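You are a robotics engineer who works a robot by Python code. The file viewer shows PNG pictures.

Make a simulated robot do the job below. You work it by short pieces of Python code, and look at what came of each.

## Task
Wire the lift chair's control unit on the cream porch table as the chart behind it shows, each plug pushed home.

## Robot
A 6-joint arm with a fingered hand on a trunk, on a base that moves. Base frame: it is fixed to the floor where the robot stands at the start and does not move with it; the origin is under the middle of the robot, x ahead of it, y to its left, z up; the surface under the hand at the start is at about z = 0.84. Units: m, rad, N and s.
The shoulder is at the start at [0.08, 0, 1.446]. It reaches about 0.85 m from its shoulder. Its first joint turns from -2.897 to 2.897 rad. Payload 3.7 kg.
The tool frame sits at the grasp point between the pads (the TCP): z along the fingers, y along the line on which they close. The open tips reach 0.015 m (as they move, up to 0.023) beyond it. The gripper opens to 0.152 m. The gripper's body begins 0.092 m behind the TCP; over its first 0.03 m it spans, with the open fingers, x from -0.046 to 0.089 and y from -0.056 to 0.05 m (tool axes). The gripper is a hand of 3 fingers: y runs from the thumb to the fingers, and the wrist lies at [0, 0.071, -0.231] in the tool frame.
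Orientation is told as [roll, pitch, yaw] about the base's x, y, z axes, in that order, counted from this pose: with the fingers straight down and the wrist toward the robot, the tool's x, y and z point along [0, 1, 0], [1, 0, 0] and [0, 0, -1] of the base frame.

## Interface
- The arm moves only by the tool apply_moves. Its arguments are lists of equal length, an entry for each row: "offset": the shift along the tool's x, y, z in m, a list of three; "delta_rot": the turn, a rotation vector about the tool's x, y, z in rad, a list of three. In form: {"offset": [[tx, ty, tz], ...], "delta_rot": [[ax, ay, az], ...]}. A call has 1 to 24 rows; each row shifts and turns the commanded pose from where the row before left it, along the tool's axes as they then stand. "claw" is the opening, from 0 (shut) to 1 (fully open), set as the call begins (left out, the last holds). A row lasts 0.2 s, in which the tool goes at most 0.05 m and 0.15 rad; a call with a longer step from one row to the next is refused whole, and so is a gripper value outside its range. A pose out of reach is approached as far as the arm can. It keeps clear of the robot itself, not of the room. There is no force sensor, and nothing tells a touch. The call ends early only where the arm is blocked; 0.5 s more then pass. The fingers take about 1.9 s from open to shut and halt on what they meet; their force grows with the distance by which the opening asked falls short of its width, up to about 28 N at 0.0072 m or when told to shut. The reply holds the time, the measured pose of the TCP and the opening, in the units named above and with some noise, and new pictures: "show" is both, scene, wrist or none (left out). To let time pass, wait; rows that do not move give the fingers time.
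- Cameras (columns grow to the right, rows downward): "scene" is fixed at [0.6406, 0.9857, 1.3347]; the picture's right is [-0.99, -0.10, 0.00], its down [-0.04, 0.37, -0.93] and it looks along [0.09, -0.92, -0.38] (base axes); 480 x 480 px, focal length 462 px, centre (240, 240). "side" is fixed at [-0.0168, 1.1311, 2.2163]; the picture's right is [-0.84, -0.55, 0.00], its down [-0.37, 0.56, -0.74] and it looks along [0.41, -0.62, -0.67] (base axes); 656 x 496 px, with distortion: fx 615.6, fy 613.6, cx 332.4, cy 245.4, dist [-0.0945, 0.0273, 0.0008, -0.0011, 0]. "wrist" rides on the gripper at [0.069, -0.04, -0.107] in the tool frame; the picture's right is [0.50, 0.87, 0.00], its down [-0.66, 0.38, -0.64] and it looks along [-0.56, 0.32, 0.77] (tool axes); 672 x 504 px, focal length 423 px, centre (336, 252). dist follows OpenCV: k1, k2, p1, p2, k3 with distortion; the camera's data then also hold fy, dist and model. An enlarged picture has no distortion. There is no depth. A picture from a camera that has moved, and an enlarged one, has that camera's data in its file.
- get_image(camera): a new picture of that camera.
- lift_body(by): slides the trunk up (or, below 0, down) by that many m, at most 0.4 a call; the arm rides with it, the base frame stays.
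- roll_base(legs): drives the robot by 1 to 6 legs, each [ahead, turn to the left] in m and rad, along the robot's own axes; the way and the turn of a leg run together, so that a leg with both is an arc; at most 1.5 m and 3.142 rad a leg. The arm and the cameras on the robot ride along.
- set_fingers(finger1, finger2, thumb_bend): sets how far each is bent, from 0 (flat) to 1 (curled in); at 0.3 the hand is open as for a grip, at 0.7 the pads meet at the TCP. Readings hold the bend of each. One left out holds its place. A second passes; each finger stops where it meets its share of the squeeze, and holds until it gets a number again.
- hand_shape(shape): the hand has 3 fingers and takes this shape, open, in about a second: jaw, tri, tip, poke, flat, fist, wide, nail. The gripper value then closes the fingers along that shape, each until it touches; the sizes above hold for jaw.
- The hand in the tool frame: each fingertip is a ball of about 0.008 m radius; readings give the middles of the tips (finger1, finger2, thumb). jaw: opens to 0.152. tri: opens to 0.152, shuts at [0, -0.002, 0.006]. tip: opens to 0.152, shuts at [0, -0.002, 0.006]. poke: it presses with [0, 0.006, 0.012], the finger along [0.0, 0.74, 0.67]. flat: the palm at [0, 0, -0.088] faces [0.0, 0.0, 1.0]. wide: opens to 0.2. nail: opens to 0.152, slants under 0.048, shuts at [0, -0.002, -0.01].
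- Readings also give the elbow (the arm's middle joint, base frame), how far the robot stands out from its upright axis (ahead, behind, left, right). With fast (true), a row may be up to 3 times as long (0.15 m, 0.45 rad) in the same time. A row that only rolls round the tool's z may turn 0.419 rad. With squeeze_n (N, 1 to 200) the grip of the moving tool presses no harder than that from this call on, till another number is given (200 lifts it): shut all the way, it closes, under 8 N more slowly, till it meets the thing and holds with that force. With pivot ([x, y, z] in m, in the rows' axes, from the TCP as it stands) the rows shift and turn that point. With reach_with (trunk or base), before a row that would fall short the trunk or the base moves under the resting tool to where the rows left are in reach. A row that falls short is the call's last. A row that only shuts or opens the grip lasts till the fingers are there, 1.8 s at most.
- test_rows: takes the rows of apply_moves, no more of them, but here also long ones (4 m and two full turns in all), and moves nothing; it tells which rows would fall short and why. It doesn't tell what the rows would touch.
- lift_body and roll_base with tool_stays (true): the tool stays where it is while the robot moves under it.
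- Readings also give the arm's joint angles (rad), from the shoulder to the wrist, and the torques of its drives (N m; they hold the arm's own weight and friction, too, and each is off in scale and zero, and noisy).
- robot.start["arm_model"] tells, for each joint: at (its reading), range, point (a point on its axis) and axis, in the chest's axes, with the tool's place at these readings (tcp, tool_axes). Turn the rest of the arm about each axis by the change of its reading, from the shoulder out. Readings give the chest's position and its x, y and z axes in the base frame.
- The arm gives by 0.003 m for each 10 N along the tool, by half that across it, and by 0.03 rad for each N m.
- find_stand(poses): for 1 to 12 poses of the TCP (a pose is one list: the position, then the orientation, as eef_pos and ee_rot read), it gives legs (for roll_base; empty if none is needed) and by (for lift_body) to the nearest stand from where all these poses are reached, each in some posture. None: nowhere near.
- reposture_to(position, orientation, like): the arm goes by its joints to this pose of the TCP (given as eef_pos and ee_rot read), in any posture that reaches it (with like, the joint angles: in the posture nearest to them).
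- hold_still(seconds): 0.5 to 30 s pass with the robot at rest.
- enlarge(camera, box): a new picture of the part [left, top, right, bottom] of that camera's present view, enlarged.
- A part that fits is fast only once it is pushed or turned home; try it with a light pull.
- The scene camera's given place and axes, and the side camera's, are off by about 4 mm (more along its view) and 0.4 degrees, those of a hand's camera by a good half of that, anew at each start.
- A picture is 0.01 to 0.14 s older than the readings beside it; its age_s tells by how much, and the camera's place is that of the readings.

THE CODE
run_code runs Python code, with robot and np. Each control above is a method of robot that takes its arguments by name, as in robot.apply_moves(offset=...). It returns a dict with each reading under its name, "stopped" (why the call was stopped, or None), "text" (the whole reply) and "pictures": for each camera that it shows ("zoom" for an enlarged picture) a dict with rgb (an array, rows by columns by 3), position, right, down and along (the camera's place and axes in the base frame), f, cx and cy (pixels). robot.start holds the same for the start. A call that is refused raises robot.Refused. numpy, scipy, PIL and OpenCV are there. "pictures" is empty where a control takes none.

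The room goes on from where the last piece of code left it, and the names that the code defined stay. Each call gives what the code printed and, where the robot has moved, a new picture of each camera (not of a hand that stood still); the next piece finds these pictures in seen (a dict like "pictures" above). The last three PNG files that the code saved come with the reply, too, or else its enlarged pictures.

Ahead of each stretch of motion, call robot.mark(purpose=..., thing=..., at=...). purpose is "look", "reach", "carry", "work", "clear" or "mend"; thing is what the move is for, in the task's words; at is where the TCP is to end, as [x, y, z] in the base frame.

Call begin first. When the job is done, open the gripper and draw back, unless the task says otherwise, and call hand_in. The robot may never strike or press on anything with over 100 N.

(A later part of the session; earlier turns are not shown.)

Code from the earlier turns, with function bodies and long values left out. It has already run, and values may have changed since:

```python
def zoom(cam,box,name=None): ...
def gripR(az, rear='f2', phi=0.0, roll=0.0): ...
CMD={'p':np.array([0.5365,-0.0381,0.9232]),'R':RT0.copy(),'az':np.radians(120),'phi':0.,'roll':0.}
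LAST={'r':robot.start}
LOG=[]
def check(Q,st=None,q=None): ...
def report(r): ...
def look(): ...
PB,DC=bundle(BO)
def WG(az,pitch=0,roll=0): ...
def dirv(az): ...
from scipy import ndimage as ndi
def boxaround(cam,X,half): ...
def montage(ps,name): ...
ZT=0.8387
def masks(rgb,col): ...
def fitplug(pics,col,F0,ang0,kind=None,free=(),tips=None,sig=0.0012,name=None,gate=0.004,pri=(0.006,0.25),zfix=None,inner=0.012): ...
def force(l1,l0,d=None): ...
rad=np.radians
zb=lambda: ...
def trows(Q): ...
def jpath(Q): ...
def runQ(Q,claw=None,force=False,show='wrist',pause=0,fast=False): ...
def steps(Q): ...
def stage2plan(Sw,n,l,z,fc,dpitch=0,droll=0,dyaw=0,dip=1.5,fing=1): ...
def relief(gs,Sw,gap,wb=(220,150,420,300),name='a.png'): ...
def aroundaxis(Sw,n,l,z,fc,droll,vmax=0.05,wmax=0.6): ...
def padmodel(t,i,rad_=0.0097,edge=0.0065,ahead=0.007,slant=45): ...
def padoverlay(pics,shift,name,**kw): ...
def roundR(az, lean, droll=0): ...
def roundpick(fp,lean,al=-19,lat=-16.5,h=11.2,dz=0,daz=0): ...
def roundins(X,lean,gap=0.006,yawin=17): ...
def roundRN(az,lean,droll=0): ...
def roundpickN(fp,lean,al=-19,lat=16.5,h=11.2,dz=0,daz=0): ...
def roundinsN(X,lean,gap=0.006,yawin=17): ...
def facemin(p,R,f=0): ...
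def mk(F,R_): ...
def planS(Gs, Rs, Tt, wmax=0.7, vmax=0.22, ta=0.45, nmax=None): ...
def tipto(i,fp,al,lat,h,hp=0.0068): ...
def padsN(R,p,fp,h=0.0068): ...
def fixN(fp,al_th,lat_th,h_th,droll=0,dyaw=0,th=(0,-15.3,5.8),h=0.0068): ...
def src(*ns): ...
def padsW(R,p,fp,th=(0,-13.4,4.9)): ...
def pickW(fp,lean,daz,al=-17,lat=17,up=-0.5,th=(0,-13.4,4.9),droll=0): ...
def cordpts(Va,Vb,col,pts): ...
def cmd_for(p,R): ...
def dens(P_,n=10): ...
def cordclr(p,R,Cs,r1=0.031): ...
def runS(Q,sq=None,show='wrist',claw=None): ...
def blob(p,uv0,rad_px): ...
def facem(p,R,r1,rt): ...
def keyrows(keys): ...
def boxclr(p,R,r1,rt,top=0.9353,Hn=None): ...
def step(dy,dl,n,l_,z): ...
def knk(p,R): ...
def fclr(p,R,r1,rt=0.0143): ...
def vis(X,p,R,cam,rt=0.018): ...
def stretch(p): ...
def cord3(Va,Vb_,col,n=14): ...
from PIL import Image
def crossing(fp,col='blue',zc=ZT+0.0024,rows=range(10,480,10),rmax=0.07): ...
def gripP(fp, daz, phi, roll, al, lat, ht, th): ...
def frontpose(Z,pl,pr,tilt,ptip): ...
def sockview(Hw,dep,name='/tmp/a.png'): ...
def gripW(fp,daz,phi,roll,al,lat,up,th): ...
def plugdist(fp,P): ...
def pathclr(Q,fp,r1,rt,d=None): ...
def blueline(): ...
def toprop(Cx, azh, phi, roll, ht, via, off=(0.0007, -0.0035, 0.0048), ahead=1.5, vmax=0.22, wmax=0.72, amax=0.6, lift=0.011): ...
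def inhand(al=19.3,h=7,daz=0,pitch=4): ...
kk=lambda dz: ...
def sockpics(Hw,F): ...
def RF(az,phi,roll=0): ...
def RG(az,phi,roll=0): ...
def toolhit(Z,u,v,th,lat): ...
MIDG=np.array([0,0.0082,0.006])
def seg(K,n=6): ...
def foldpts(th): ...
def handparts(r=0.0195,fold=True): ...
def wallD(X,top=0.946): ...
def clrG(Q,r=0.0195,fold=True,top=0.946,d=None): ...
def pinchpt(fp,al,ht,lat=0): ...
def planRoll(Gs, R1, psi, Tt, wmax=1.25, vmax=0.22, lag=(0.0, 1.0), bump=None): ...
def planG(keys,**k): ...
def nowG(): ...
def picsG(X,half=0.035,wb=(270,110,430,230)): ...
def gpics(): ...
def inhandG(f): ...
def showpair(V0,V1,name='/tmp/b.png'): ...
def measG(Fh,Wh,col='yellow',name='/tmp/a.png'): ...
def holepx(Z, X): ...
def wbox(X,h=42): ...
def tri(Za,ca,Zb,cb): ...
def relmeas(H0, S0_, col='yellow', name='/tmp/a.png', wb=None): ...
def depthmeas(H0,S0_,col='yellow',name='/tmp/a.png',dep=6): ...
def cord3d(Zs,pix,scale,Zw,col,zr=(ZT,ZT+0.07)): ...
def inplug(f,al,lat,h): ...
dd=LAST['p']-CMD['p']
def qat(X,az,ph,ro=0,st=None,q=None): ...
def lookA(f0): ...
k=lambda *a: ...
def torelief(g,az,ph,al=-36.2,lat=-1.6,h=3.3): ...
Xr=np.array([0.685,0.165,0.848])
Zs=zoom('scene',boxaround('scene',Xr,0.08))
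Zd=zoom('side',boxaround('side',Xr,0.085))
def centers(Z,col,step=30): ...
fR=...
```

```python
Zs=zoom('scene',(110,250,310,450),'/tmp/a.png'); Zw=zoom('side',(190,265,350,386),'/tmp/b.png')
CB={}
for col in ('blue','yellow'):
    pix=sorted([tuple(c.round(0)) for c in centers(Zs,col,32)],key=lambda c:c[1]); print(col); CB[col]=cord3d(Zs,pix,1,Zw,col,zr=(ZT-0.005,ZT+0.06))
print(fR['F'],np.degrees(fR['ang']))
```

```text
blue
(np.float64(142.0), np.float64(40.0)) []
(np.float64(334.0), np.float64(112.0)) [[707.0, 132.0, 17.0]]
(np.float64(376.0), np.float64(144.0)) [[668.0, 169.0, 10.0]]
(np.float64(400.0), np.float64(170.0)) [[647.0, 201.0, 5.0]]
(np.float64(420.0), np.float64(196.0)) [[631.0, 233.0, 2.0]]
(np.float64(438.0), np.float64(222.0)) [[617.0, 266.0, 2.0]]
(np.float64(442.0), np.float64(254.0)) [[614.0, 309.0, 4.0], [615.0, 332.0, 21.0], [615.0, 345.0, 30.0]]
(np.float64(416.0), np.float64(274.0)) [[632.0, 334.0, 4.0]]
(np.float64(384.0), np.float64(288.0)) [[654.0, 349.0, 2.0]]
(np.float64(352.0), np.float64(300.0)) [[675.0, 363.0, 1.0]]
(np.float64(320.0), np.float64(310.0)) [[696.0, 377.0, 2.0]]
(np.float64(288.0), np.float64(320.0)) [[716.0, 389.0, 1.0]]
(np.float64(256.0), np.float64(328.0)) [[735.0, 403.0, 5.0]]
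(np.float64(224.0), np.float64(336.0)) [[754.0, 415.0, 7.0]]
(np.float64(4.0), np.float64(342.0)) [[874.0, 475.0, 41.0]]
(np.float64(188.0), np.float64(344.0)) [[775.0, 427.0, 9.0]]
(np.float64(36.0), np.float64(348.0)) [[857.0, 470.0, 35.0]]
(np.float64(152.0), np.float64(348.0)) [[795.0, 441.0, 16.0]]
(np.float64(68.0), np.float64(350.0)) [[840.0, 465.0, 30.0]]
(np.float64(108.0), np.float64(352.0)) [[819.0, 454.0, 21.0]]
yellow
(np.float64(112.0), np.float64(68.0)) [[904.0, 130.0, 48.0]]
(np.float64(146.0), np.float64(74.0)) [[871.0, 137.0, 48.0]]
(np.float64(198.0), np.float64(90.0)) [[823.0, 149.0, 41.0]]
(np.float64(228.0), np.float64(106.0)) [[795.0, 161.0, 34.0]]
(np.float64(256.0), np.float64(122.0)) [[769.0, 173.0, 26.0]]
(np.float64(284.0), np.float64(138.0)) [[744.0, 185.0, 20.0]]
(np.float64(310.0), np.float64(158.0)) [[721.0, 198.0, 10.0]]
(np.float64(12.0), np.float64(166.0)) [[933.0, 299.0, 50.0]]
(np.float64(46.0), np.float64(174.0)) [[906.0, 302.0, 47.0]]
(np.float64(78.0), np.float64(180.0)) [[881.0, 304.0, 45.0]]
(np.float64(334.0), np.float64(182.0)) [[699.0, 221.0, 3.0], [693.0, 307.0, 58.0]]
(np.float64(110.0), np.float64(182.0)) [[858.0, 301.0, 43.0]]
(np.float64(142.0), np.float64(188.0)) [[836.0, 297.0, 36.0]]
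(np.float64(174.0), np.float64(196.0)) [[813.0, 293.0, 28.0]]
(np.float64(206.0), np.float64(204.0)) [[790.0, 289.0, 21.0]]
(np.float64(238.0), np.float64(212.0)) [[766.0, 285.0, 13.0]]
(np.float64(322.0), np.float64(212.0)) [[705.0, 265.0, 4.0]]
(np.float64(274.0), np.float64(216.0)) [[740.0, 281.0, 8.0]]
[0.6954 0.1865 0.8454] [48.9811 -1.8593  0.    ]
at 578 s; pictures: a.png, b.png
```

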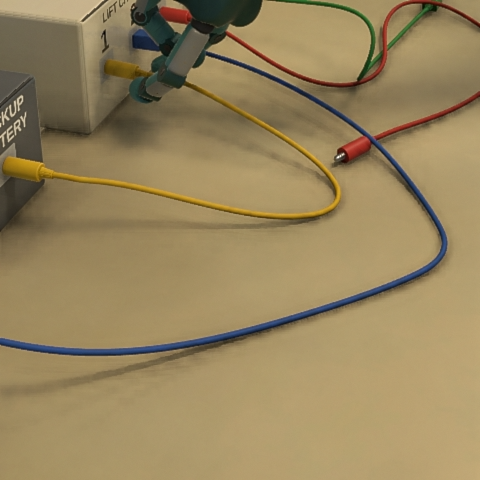

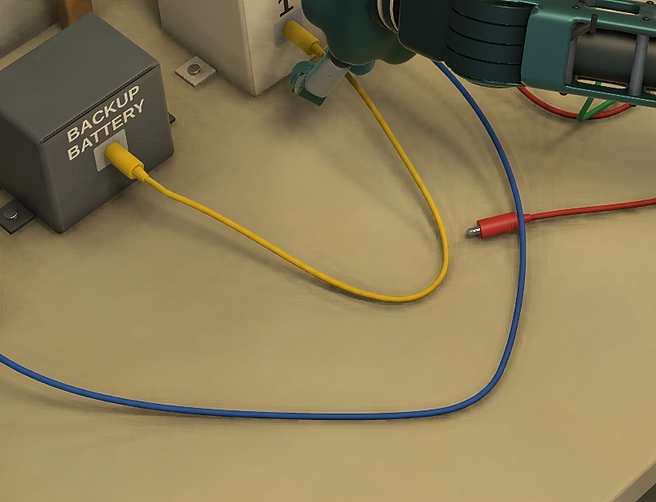

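```python
X0,e0=nowG(); print(X0,e0)
Xc=np.array([0.735,0.114,ZT+0.0135])
keys=[(X0+np.array([-0.008,0.001,0.022]),e0[0],e0[1],e0[2]*0.5),(np.array([0.80,0.128,0.925]),-19,36,0),(Xc+np.array([0.002,0,0.03]),-32,36,0),(Xc,-33,36,0)]
Q=planG(keys); print(check(Q),steps(Q)); clrG(Q); print(jpath(Q)[::2].round(2))
for X,az in (((0.725,0.16,0.885),-42),((0.71,0.22,0.885),-52),((0.68,0.275,0.86),-56)): print(qat(X,az,36))
print(trows(Q)['text'])
P,rr=handparts()['th']; k_=Q[-1]; Xt=k_[:3]+P@gripR(k_[3],'f2',k_[4],k_[5]).T; print(((Xt-Xc)@WG(rad(-33))*1000).round(0)[::3])
```

```text
[0.8688 0.1374 0.8878] [-10.735   35.5091   0.2363]
{'n': 7, 'margin': 0.629, 'err': 0.0, 'jump': 0.2, 'q': array([-0.13, -0.17,  1.67, -1.35, -1.37, -1.55])} (np.float64(0.0417), np.float64(0.123))
f wall min 30 (row 0) end 150 | table min 3 end 3
th wall min 27 (row 0) end 151 | table min 38 end 38
body wall min 78 (row 0) end 169 | table min 63 end 63
cam wall min 87 (row 0) end 205 | table min 121 end 121
wr wall min 76 (row 0) end 180 | table min 72 end 72
[[ 0.24 -0.    1.68 -1.05 -0.71 -2.04]
 [ 0.1  -0.12  1.9  -1.13 -0.98 -2.  ]
 [-0.12 -0.19  1.83 -1.32 -1.36 -1.7 ]
 [-0.13 -0.17  1.67 -1.35 -1.37 -1.55]]
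([-0.27, -0.0, 1.63, -1.33, -1.69, -1.6], np.float64(0.0))
([-0.38, 0.23, 1.34, -1.31, -1.95, -1.47], np.float64(0.0))
([-0.5, 0.42, 0.94, -1.17, -2.01, -1.19], np.float64(0.0193))
every row is in reach
fingertips at the last pose, as now bent (base frame): [[0.722, 0.1, 0.851], [0.742, 0.131, 0.851], [0.697, 0.138, 0.878]]
[[-28.   3. 101.]
 [-10.   3.  78.]
 [  2.   3.  62.]
 [-12.   3.  45.]
 [-21.   3.  33.]
 [-35.   3.  33.]]
at 578 s; pictures: scene, wrist, side
```

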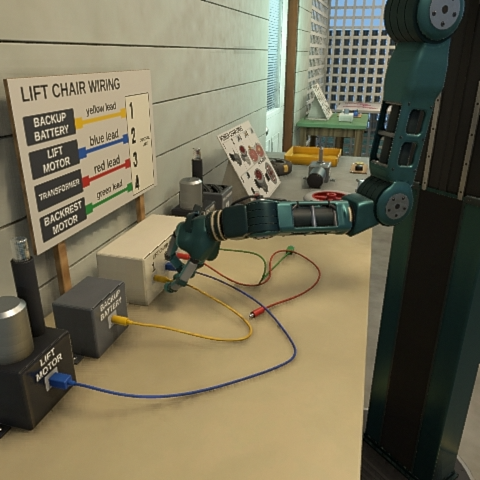

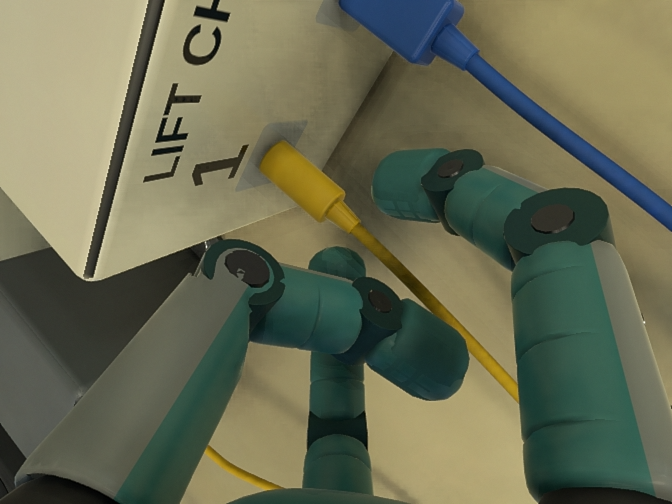

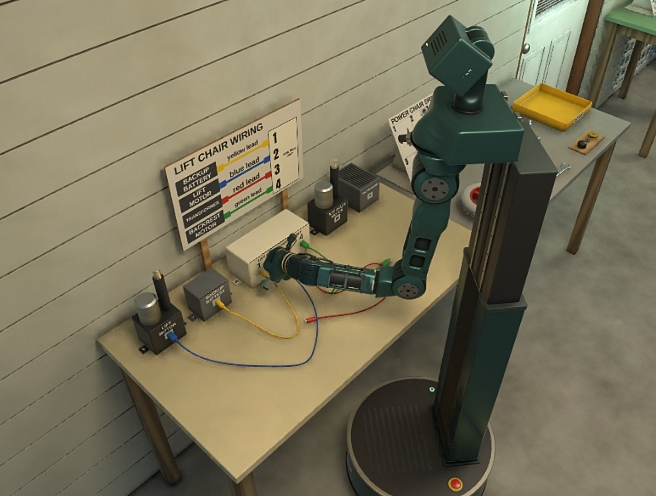

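```python
for az,ph in ((-40,25),(-45,25),(-40,30),(-45,18)): print(az,ph,qat((0.68,0.275,0.86),az,ph))
Q=planG(keys,vmax=0.18)
robot.mark(purpose='reach',thing='blue lead (it lies on the red plug)',at=Q[-1][:3].tolist())
r=runQ(Q); print(nowG()); force(LOG[-1],LOG[-2])
X=nowG()[0]; V=picsG(X,half=0.05,wb=(250,100,490,280))
```

```text
-40 25 ([-0.47, 0.19, 1.42, -1.13, -1.84, -1.49], np.float64(0.0))
-45 25 ([-0.46, 0.23, 1.36, -1.12, -1.9, -1.44], np.float64(0.0))
-40 30 ([-0.51, 0.21, 1.34, -1.2, -1.86, -1.44], np.float64(0.0))
-45 18 ([-0.4, 0.21, 1.47, -1.02, -1.87, -1.51], np.float64(0.0))
t 579.8 stop None eef [0.7367 0.1138 0.8608] cam-cmd [-1.3 -4.4  2.5] mm rot [ 0.05  0.39 -0.01] deg eef-cmd [-0.6 -2.4  1. ]
  bend [0.63, 0.63, 1.0] tips [[0.0191, 0.0107, 0.0057], [-0.0193, 0.0107, 0.0067], [-0.0001, 0.0288, -0.041]] q [-0.141, -0.176, 0.0, 1.689, -1.34, -1.382, -1.555] tau [-0.12, 2.47, 1.48, 5.36, -0.95, 0.07, 0.02]
(array([0.7335, 0.1134, 0.8526]), array([-32.8002,  36.3183,  -0.145 ]))
dtau [ 0.28 -4.26 -0.4  -0.27 -0.33 -0.08] per N along n [ 0.111  0.295  0.107 -0.126  0.094  0.035] F(n,l,z) [ 1.6 -2.6 -1. ] n only -1.1
at 580 s; pictures: scene, wrist, side
```

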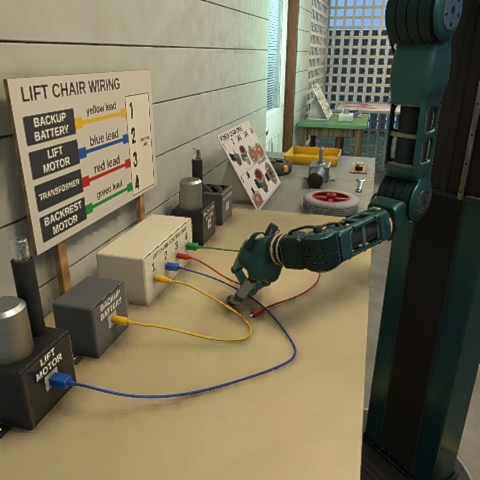

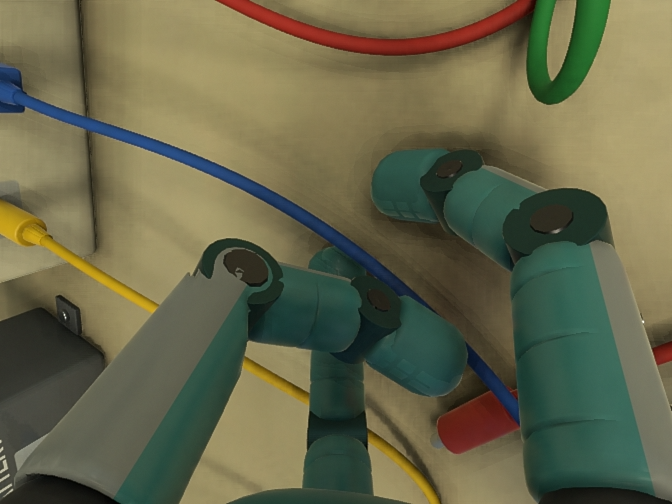

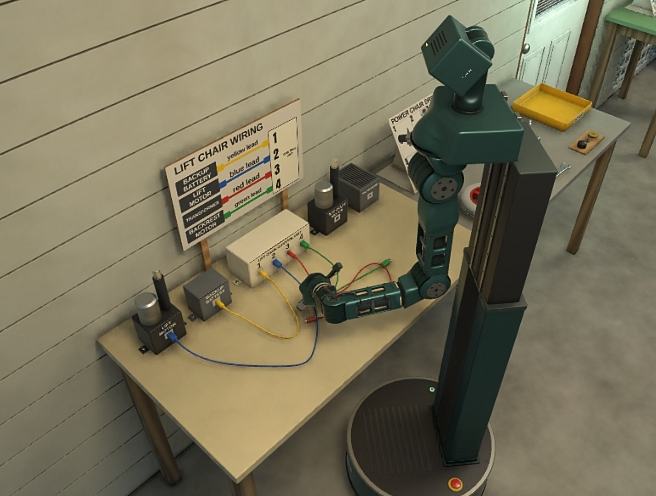

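```python
robot.mark(purpose='work',thing='blue lead (hook it to lift it off the red plug)',at=LAST['p'].tolist())
r=robot.set_fingers(finger1=0.70,finger2=0.70); report(r); look()
V=picsG(nowG()[0],half=0.05,wb=(250,100,490,280))
```

```text
t 581.1 stop None eef [0.7367 0.1138 0.8607] eef-cmd [-0.6 -2.4  0.9]
  bend [0.7, 0.7, 1.0] tips [[0.0081, 0.005, 0.0058], [-0.0083, 0.0042, 0.0066], [-0.0006, 0.0295, -0.0421]] q [-0.141, -0.176, 0.0, 1.689, -1.339, -1.381, -1.557] tau [-0.57, 3.26, 0.87, 4.73, -1.03, -0.04, 0.11]
cam-cmd [-1.2 -4.3  2.4] rot [0.07 0.45 0.02]
at 581 s; pictures: scene, wrist, side
```

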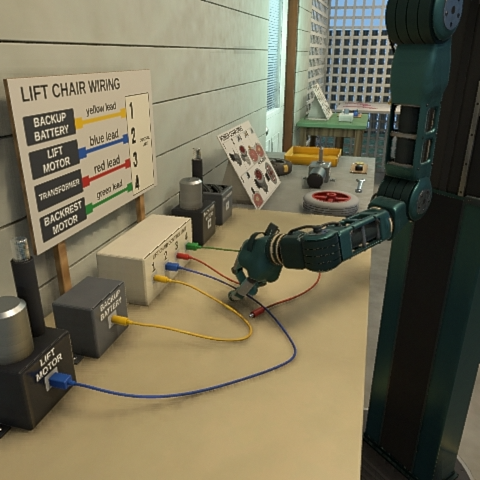

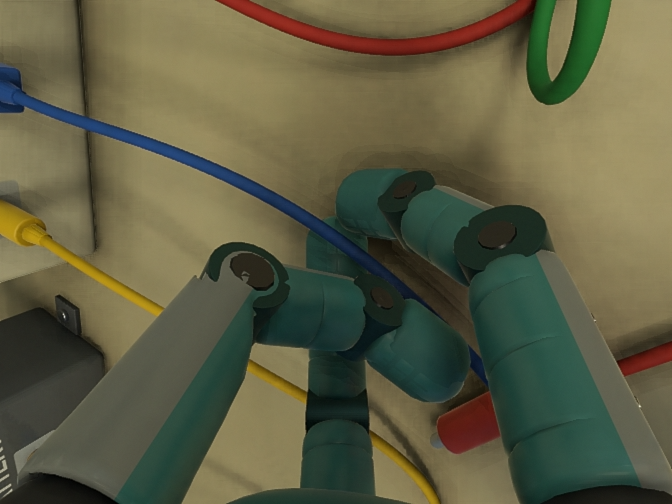

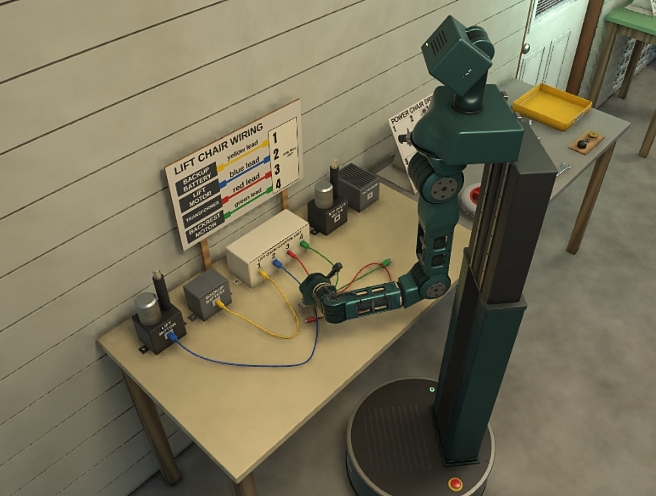

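View /tmp/b.png

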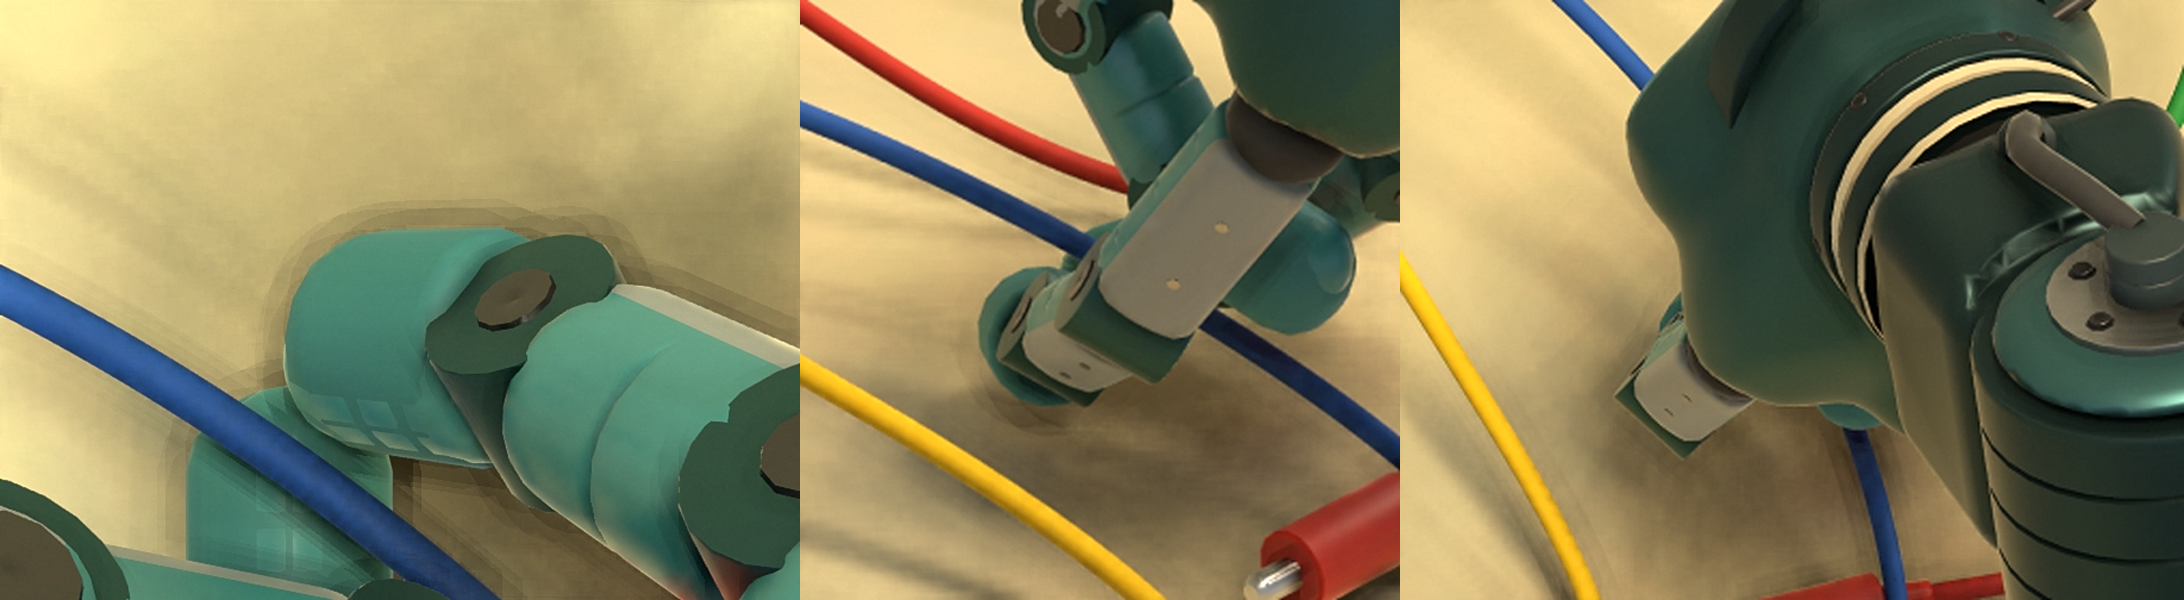

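```python
keys=[((0.733,0.122,ZT+0.038),-34,34,0),((0.718,0.195,ZT+0.05),-40,28,0),((0.688,0.265,ZT+0.038),-43,25,0),((0.672,0.29,ZT+0.014),-44,25,0)]
Q=planG(keys,vmax=0.12); print(check(Q),steps(Q)); clrG(Q,r=0.01)
robot.mark(purpose='carry',thing='blue lead (off the red plug)',at=Q[-1][:3].tolist())
r=runQ(Q); print(nowG())
Za=zoom('scene',(140,240,320,420),'/tmp/a.png')
```

```text
{'n': 11, 'margin': 0.11, 'err': 0.0, 'jump': 0.11, 'q': array([-0.5 ,  0.26,  1.29, -1.11, -1.9 , -1.39])} (np.float64(0.0223), np.float64(0.051))
f wall min 152 (row 0) end 241 | table min 5 end 5
th wall min 152 (row 0) end 234 | table min 41 end 41
body wall min 171 (row 0) end 238 | table min 73 end 81
cam wall min 207 (row 0) end 288 | table min 125 end 125
wr wall min 182 (row 0) end 247 | table min 82 end 85
t 583.7 stop None eef [0.6759 0.2874 0.863 ] cam-cmd [ 0.3 -3.6  4.1] mm rot [0.16 0.28 0.04] deg eef-cmd [-0.8 -3.5  3.8]
  bend [0.7, 0.7, 1.0] tips [[0.0081, 0.005, 0.0058], [-0.0083, 0.0042, 0.0066], [-0.0002, 0.0286, -0.0403]] q [-0.503, 0.25, 0.0, 1.326, -1.11, -1.911, -1.408] tau [0.14, 9.53, 0.95, 4.23, -0.78, -0.01, 0.13]
(array([0.6735, 0.2907, 0.8543]), array([-44.0572,  25.052 ,   0.2019]))
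at 584 s; pictures: scene, wrist, side, a.png
```

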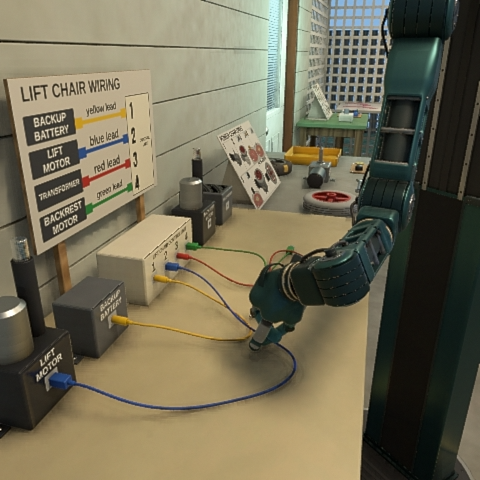

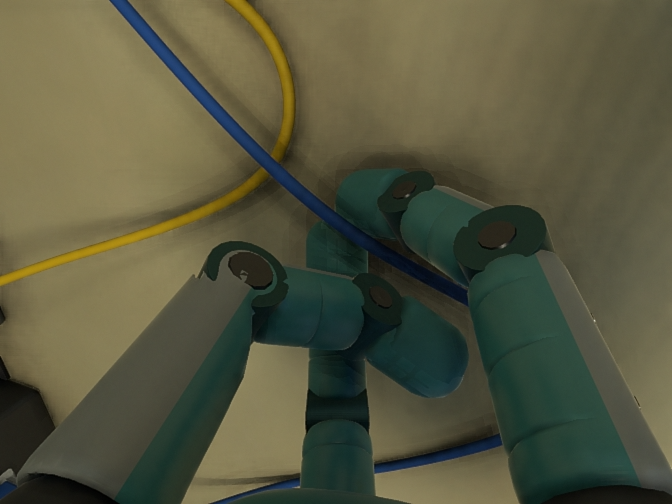

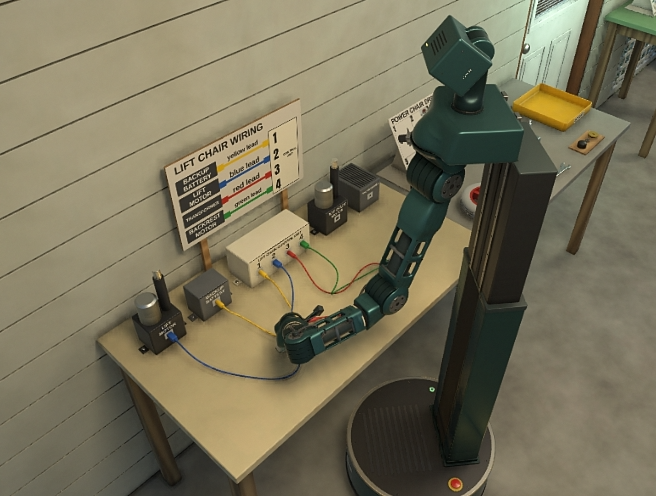

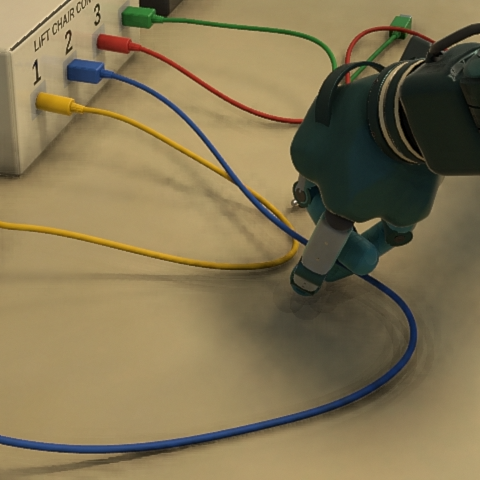

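```python
robot.mark(purpose='clear',thing='blue lead',at=LAST['p'].tolist())
r=robot.set_fingers(finger1=0.62,finger2=0.62); report(r); look()
Za=zoom('scene',(140,240,320,420),'/tmp/a.png'); Zb=zoom('side',(260,230,420,351),'/tmp/b.png'); Zc=zoom('scene',(235,230,315,310),'/tmp/c.png')
```

```text
t 584.6 stop None eef [0.6761 0.2872 0.863 ] eef-cmd [-0.6 -3.7  3.8]
  bend [0.62, 0.62, 1.0] tips [[0.0202, 0.0118, 0.0064], [-0.0203, 0.0127, 0.0063], [0.0004, 0.0295, -0.0413]] q [-0.501, 0.248, 0.0, 1.328, -1.11, -1.909, -1.41] tau [-0.71, 8.55, 0.87, 4.91, -0.88, -0.17, 0.01]
cam-cmd [ 0.4 -3.8  4.1] rot [0.2  0.34 0.07]
at 585 s; pictures: scene, wrist, side, a.png, b.png, c.png
```

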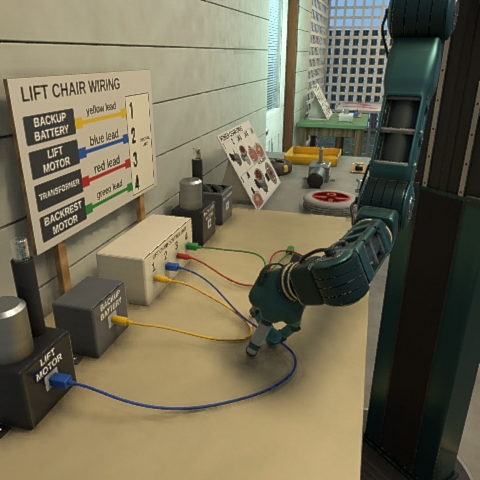

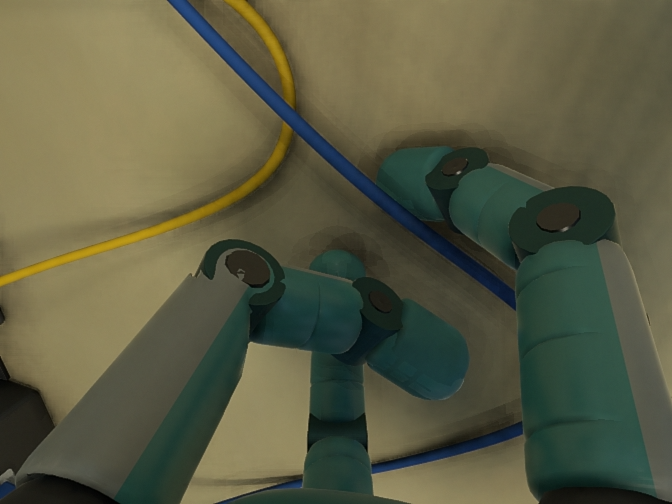

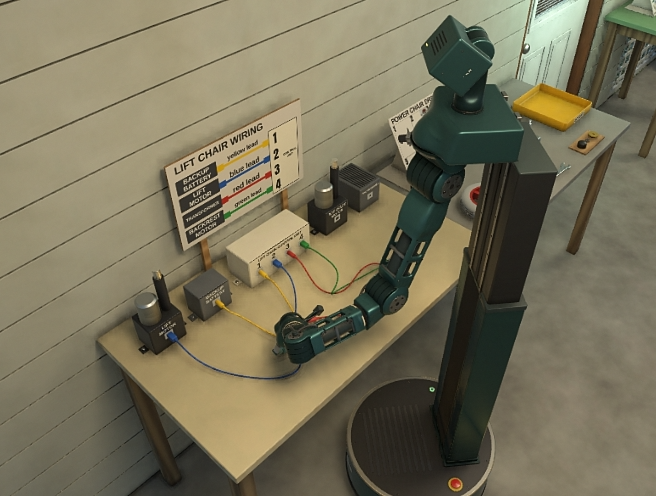

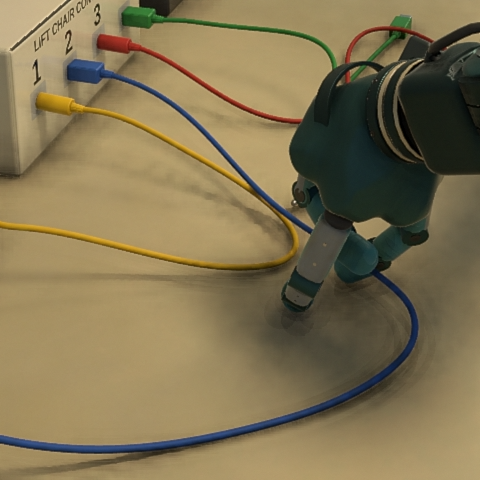

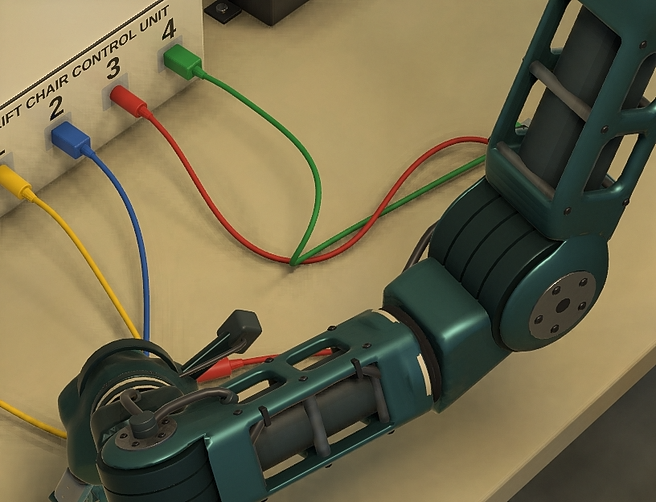

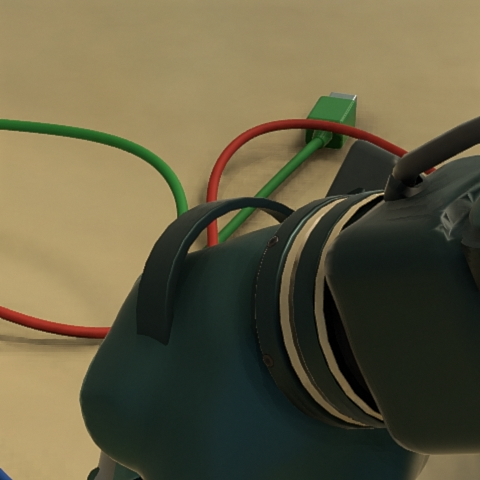

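```python
Zw_=zoom('wrist',(300,100,540,280),'/tmp/a.png'); Zs_=zoom('scene',(235,305,305,375),'/tmp/b.png')
T=np.array(LAST['r']['fingertips']); print([( (LAST['p']+LAST['R']@t)-[0,0,ZT]).round(4) for t in T])
```

```text
[array([0.6574, 0.2781, 0.0138]), array([0.6849, 0.3079, 0.0136]), array([0.645 , 0.3174, 0.0496])]
at 585 s; pictures: a.png, b.png
```

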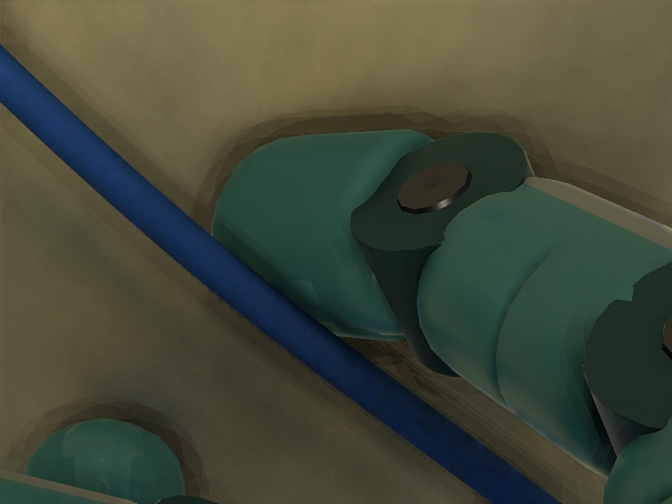

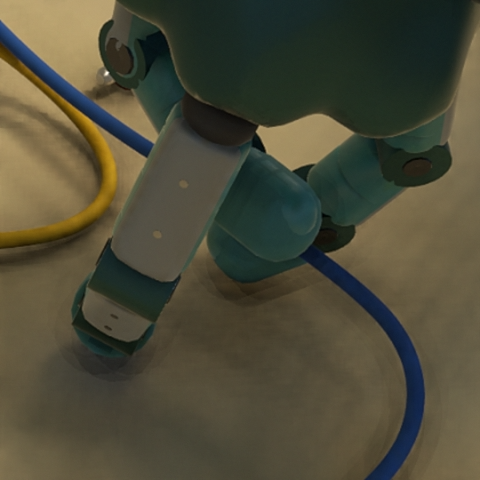

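```python
r=robot.set_fingers(finger1=0.54); report(r); look()
Zs_=zoom('scene',(200,280,320,400),'/tmp/b.png')
T=np.array(LAST['r']['fingertips']); print([( (LAST['p']+LAST['R']@t)-[0,0,ZT]).round(4) for t in T])
```

```text
t 585.9 stop None eef [0.677  0.2869 0.8648] eef-cmd [ 0.3 -4.   5.6]
  bend [0.53, 0.62, 1.0] tips [[0.035, 0.0198, 0.0054], [-0.0203, 0.0127, 0.0063], [0.0005, 0.0294, -0.0404]] q [-0.501, 0.25, 0.0, 1.33, -1.11, -1.911, -1.414] tau [-0.53, 8.21, 0.51, 3.96, -0.4, -0.31, -0.04]
cam-cmd [ 0.4 -5.3  6.2] rot [ 0.1   0.43 -0.02]
[array([0.6416, 0.2714, 0.0134]), array([0.6849, 0.3064, 0.0156]), array([0.6454, 0.3156, 0.0509])]
at 586 s; pictures: scene, wrist, side, b.png
```

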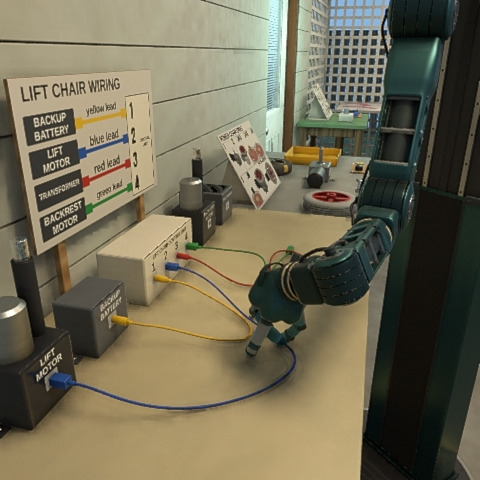

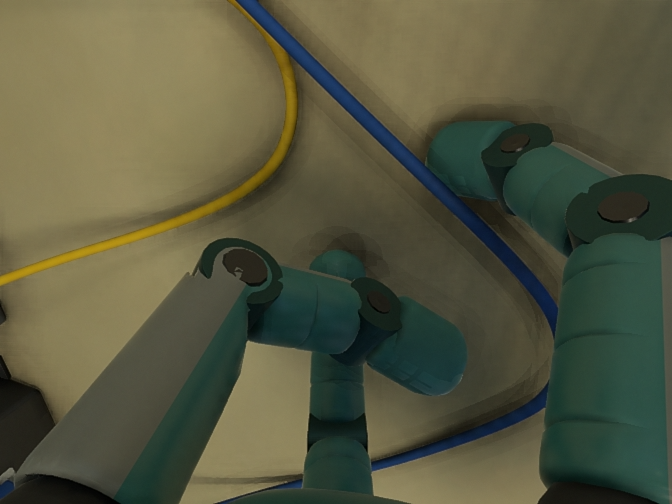

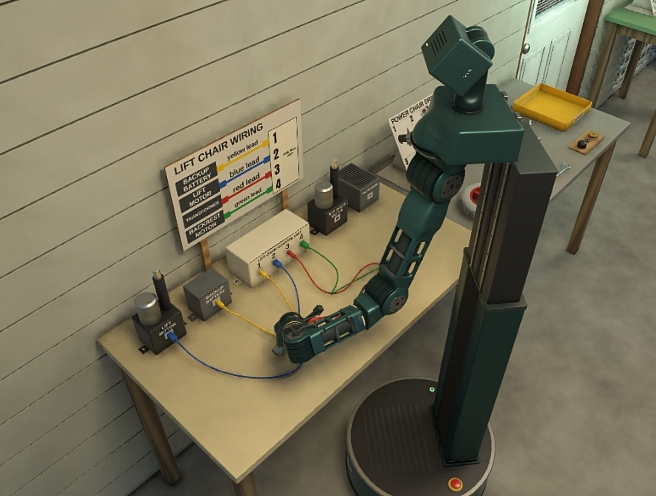

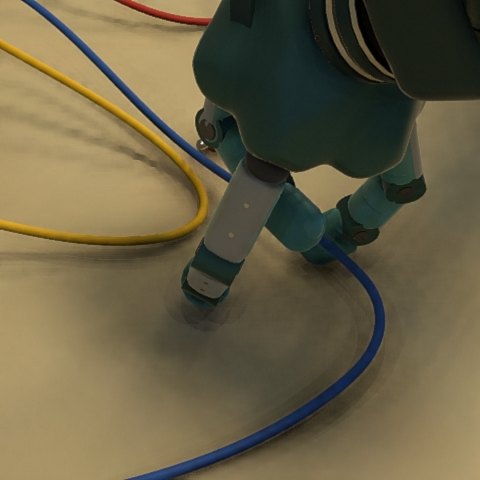

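```python
Zs=zoom('scene',(215,290,315,390),'/tmp/a.png'); Zw=robot.get_image(camera='wrist')['pictures']['wrist']
pix=sorted([tuple(int(x) for x in c.round(0)) for c in centers(Zs,'blue',30)],key=lambda c:c[1]); c3=cord3d(Zs,pix,1,Zw,'blue',zr=(ZT-0.005,ZT+0.06))
Zb=zoom('side',(250,280,350,356),'/tmp/b.png'); Zw_=zoom('wrist',(380,90,580,240),'/tmp/c.png')
```

```text
(22, 2) []
(44, 24) []
(64, 46) []
(86, 68) []
(108, 88) []
(130, 110) []
(154, 130) []
(180, 150) [[693.0, 223.0, 15.0]]
(318, 244) [[637.0, 289.0, 19.0], [637.0, 338.0, 53.0]]
(344, 266) [[628.0, 301.0, 19.0], [628.0, 338.0, 45.0]]
(364, 288) [[620.0, 312.0, 18.0], [621.0, 339.0, 37.0]]
(380, 314) []
(384, 344) []
(372, 376) [[616.0, 333.0, -4.0]]
(352, 400) [[624.0, 366.0, 11.0]]
(326, 422) [[632.0, 376.0, 9.0]]
(302, 440) [[640.0, 384.0, 7.0]]
(272, 460) [[650.0, 392.0, 5.0]]
(240, 480) [[659.0, 401.0, 3.0]]
at 586 s; pictures: a.png, b.png, c.png
```

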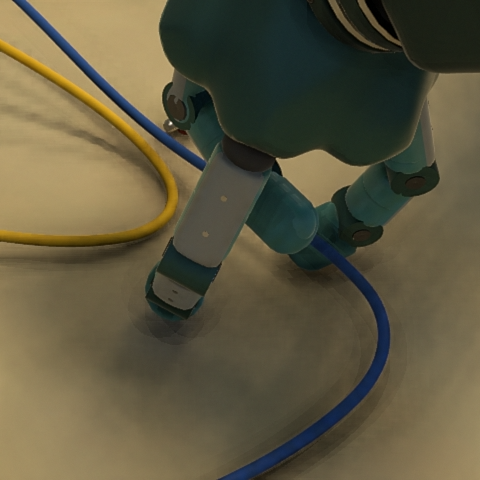

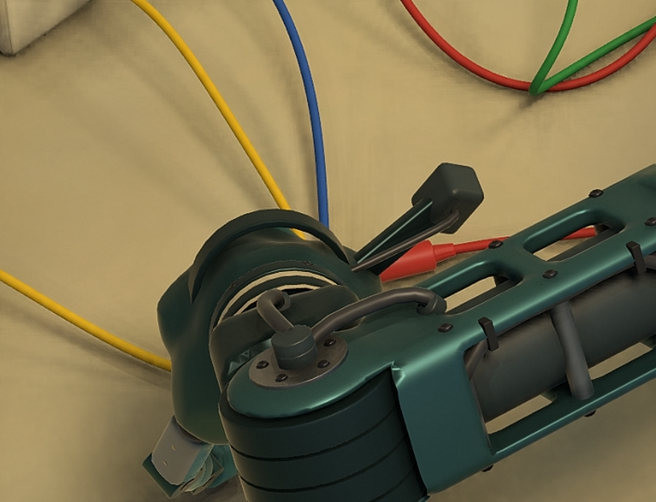

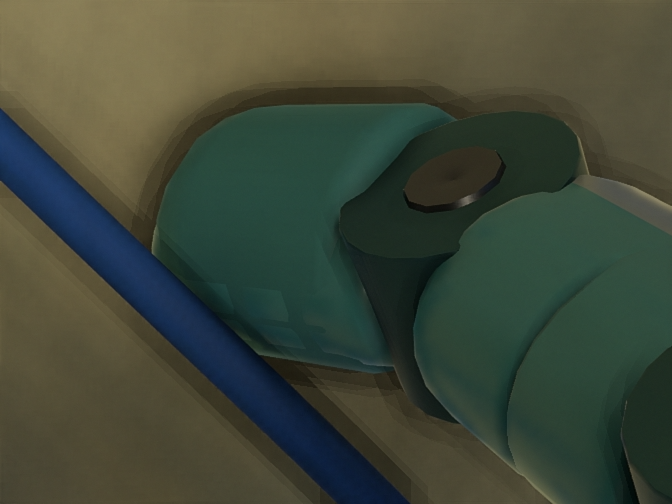

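```python
Xg=CMD['p']+CMD['R']@MIDG+np.array([0.0004,-0.0038,0.0041]); print(Xg,nowG())
a_=dirv(rad(120)); d0=np.array([0.0004,-0.0038,0.0041])
keys=[(Xg-d0+0.022*a_+[0,0,0.0015],-42,24,0),(Xg-d0+0.045*a_+[0,0,0.008],-40,22,0)]
Q=planG(keys,vmax=0.07,corr=False); print(check(Q),steps(Q))
robot.mark(purpose='clear',thing='blue lead',at=Q[-1][:3].tolist())
r=runQ(Q); print(nowG()); Zs=zoom('scene',(190,270,330,410),'/tmp/a.png')
```

```text
[0.6737 0.2905 0.8544] (array([0.6736, 0.289 , 0.8565]), array([-44.0544,  24.9912,   0.0397]))
{'n': 4, 'margin': 0.098, 'err': 0.0, 'jump': 0.05, 'q': array([-0.57,  0.31,  1.29, -1.06, -1.91, -1.41])} (np.float64(0.0139), np.float64(0.029))
t 587.2 stop None eef [0.6548 0.3263 0.8714] cam-cmd [-1.3 -4.8  4.5] mm rot [0.17 0.15 0.1 ] deg eef-cmd [-0.1 -3.6  4.5]
  bend [0.54, 0.62, 0.99] tips [[0.0338, 0.0194, 0.006], [-0.0203, 0.0127, 0.0063], [0.0005, 0.0297, -0.0402]] q [-0.576, 0.293, 0.0, 1.321, -1.063, -1.923, -1.428] tau [0.18, 9.55, 1.41, 4.55, -0.74, -0.05, 0.11]
(array([0.6495, 0.3286, 0.8628]), array([-39.9122,  21.7733,   0.0316]))
at 587 s; pictures: scene, wrist, side, a.png
```

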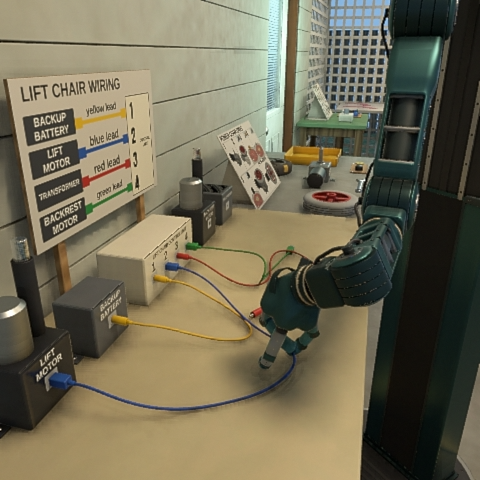

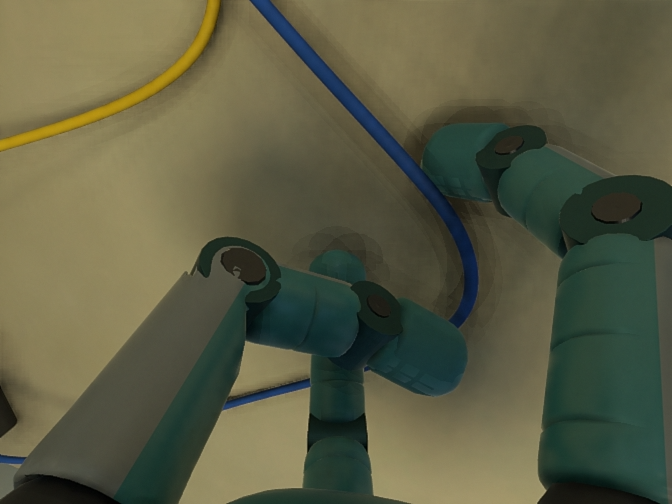

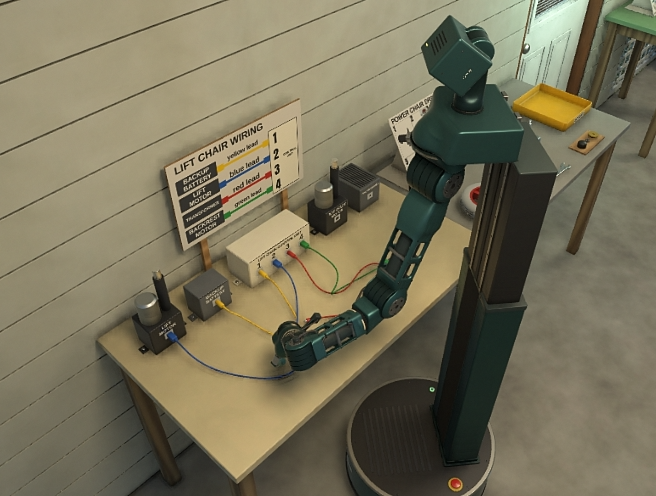

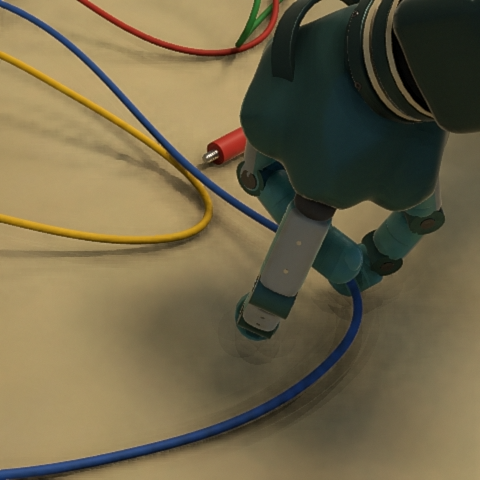

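```python
Xg=nowG()[0]
keys=[(Xg+0.022*dirv(rad(160))+[0,0,0.008],-41,20,0),(Xg+0.036*dirv(rad(175))+[0,0,0.045],-44,18,0)]
Q=planG(keys,vmax=0.10); print(check(Q),steps(Q))
robot.mark(purpose='clear',thing='blue lead',at=Q[-1][:3].tolist())
r=runQ(Q); print(nowG()); Zs=zoom('scene',(190,270,330,410),'/tmp/a.png')
```

```text
{'n': 5, 'margin': 0.0, 'err': 0.0395, 'jump': 0.08, 'q': array([-0.62,  0.29,  1.52, -1.06, -2.01, -1.52])} (np.float64(0.0168), np.float64(0.029))
Traceback (most recent call last):
  File "code565", line 5, in <module>
    r=runQ(Q); print(nowG()); Zs=zoom('scene',(190,270,330,410),'/tmp/a.png')
  File "code290", line 4, in runQ
    if c['err']>0.002 and not force: raise RuntimeError(str(c))
                                     ^^^^^^^^^^^^^^^^^^^^^^^^^^
RuntimeError: {'n': 5, 'margin': 0.0, 'err': 0.0395, 'jump': 0.08, 'q': array([-0.62,  0.29,  1.52, -1.06, -2.01, -1.52])}
at 587 s; pictures: none, as the robot has not moved
```

```python
for az,ph in ((-30,20),(-25,25),(-30,10),(-35,10),(-20,20),(-30,30)):
    keys=[(Xg+0.022*dirv(rad(160))+[0,0,0.008],-40+0.4*(az+40),21.8+0.4*(ph-21.8),0),(Xg+0.036*dirv(rad(175))+[0,0,0.04],az,ph,0)]
    Q=planG(keys,vmax=0.10); print(az,ph,check(Q))
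```

```text
-30 20 {'n': 4, 'margin': 0.063, 'err': 0.0, 'jump': 0.13, 'q': array([-0.67,  0.21,  1.6 , -1.1 , -1.94, -1.64])}
-25 25 {'n': 5, 'margin': 0.096, 'err': 0.0, 'jump': 0.1, 'q': array([-0.72,  0.18,  1.59, -1.18, -1.89, -1.65])}
-30 10 {'n': 4, 'margin': 0.079, 'err': 0.0, 'jump': 0.16, 'q': array([-0.57,  0.19,  1.71, -0.93, -1.93, -1.71])}
-35 10 {'n': 4, 'margin': 0.023, 'err': 0.0, 'jump': 0.14, 'q': array([-0.56,  0.21,  1.67, -0.94, -1.98, -1.65])}
-20 20 {'n': 5, 'margin': 0.104, 'err': 0.0, 'jump': 0.13, 'q': array([-0.68,  0.14,  1.7 , -1.09, -1.82, -1.74])}
-30 30 {'n': 5, 'margin': 0.038, 'err': 0.0, 'jump': 0.07, 'q': array([-0.75,  0.23,  1.46, -1.25, -1.97, -1.56])}
at 587 s; pictures: none, as the robot has not moved
```

```python
az,ph=-31,15
keys=[(Xg+0.022*dirv(rad(160))+[0,0,0.008],-40+0.4*(az+40),21.8+0.4*(ph-21.8),0),(Xg+0.036*dirv(rad(175))+[0,0,0.04],az,ph,0)]
Q=planG(keys,vmax=0.10); print(check(Q))
robot.mark(purpose='clear',thing='blue lead',at=Q[-1][:3].tolist())
r=runQ(Q); print(nowG()); Zs=zoom('scene',(190,270,330,410),'/tmp/a.png')
```

```text
{'n': 4, 'margin': 0.06, 'err': 0.0, 'jump': 0.14, 'q': array([-0.62,  0.2 ,  1.65, -1.02, -1.95, -1.67])}
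t 588.4 stop None eef [0.6209 0.3303 0.9112] cam-cmd [ 0.4 -3.3  4.7] mm rot [0.42 0.42 0.21] deg eef-cmd [ 0.6 -2.9  5. ]
  bend [0.54, 0.62, 1.0] tips [[0.0338, 0.0194, 0.006], [-0.0203, 0.0127, 0.0063], [0.0005, 0.0297, -0.0402]] q [-0.623, 0.194, 0.0, 1.684, -1.019, -1.958, -1.679] tau [-0.82, 9.25, 1.04, 4.71, -0.81, -0.06, 0.02]
(array([0.6152, 0.3332, 0.9031]), array([-30.9056,  14.6411,   0.0784]))
at 588 s; pictures: scene, wrist, side, a.png
```

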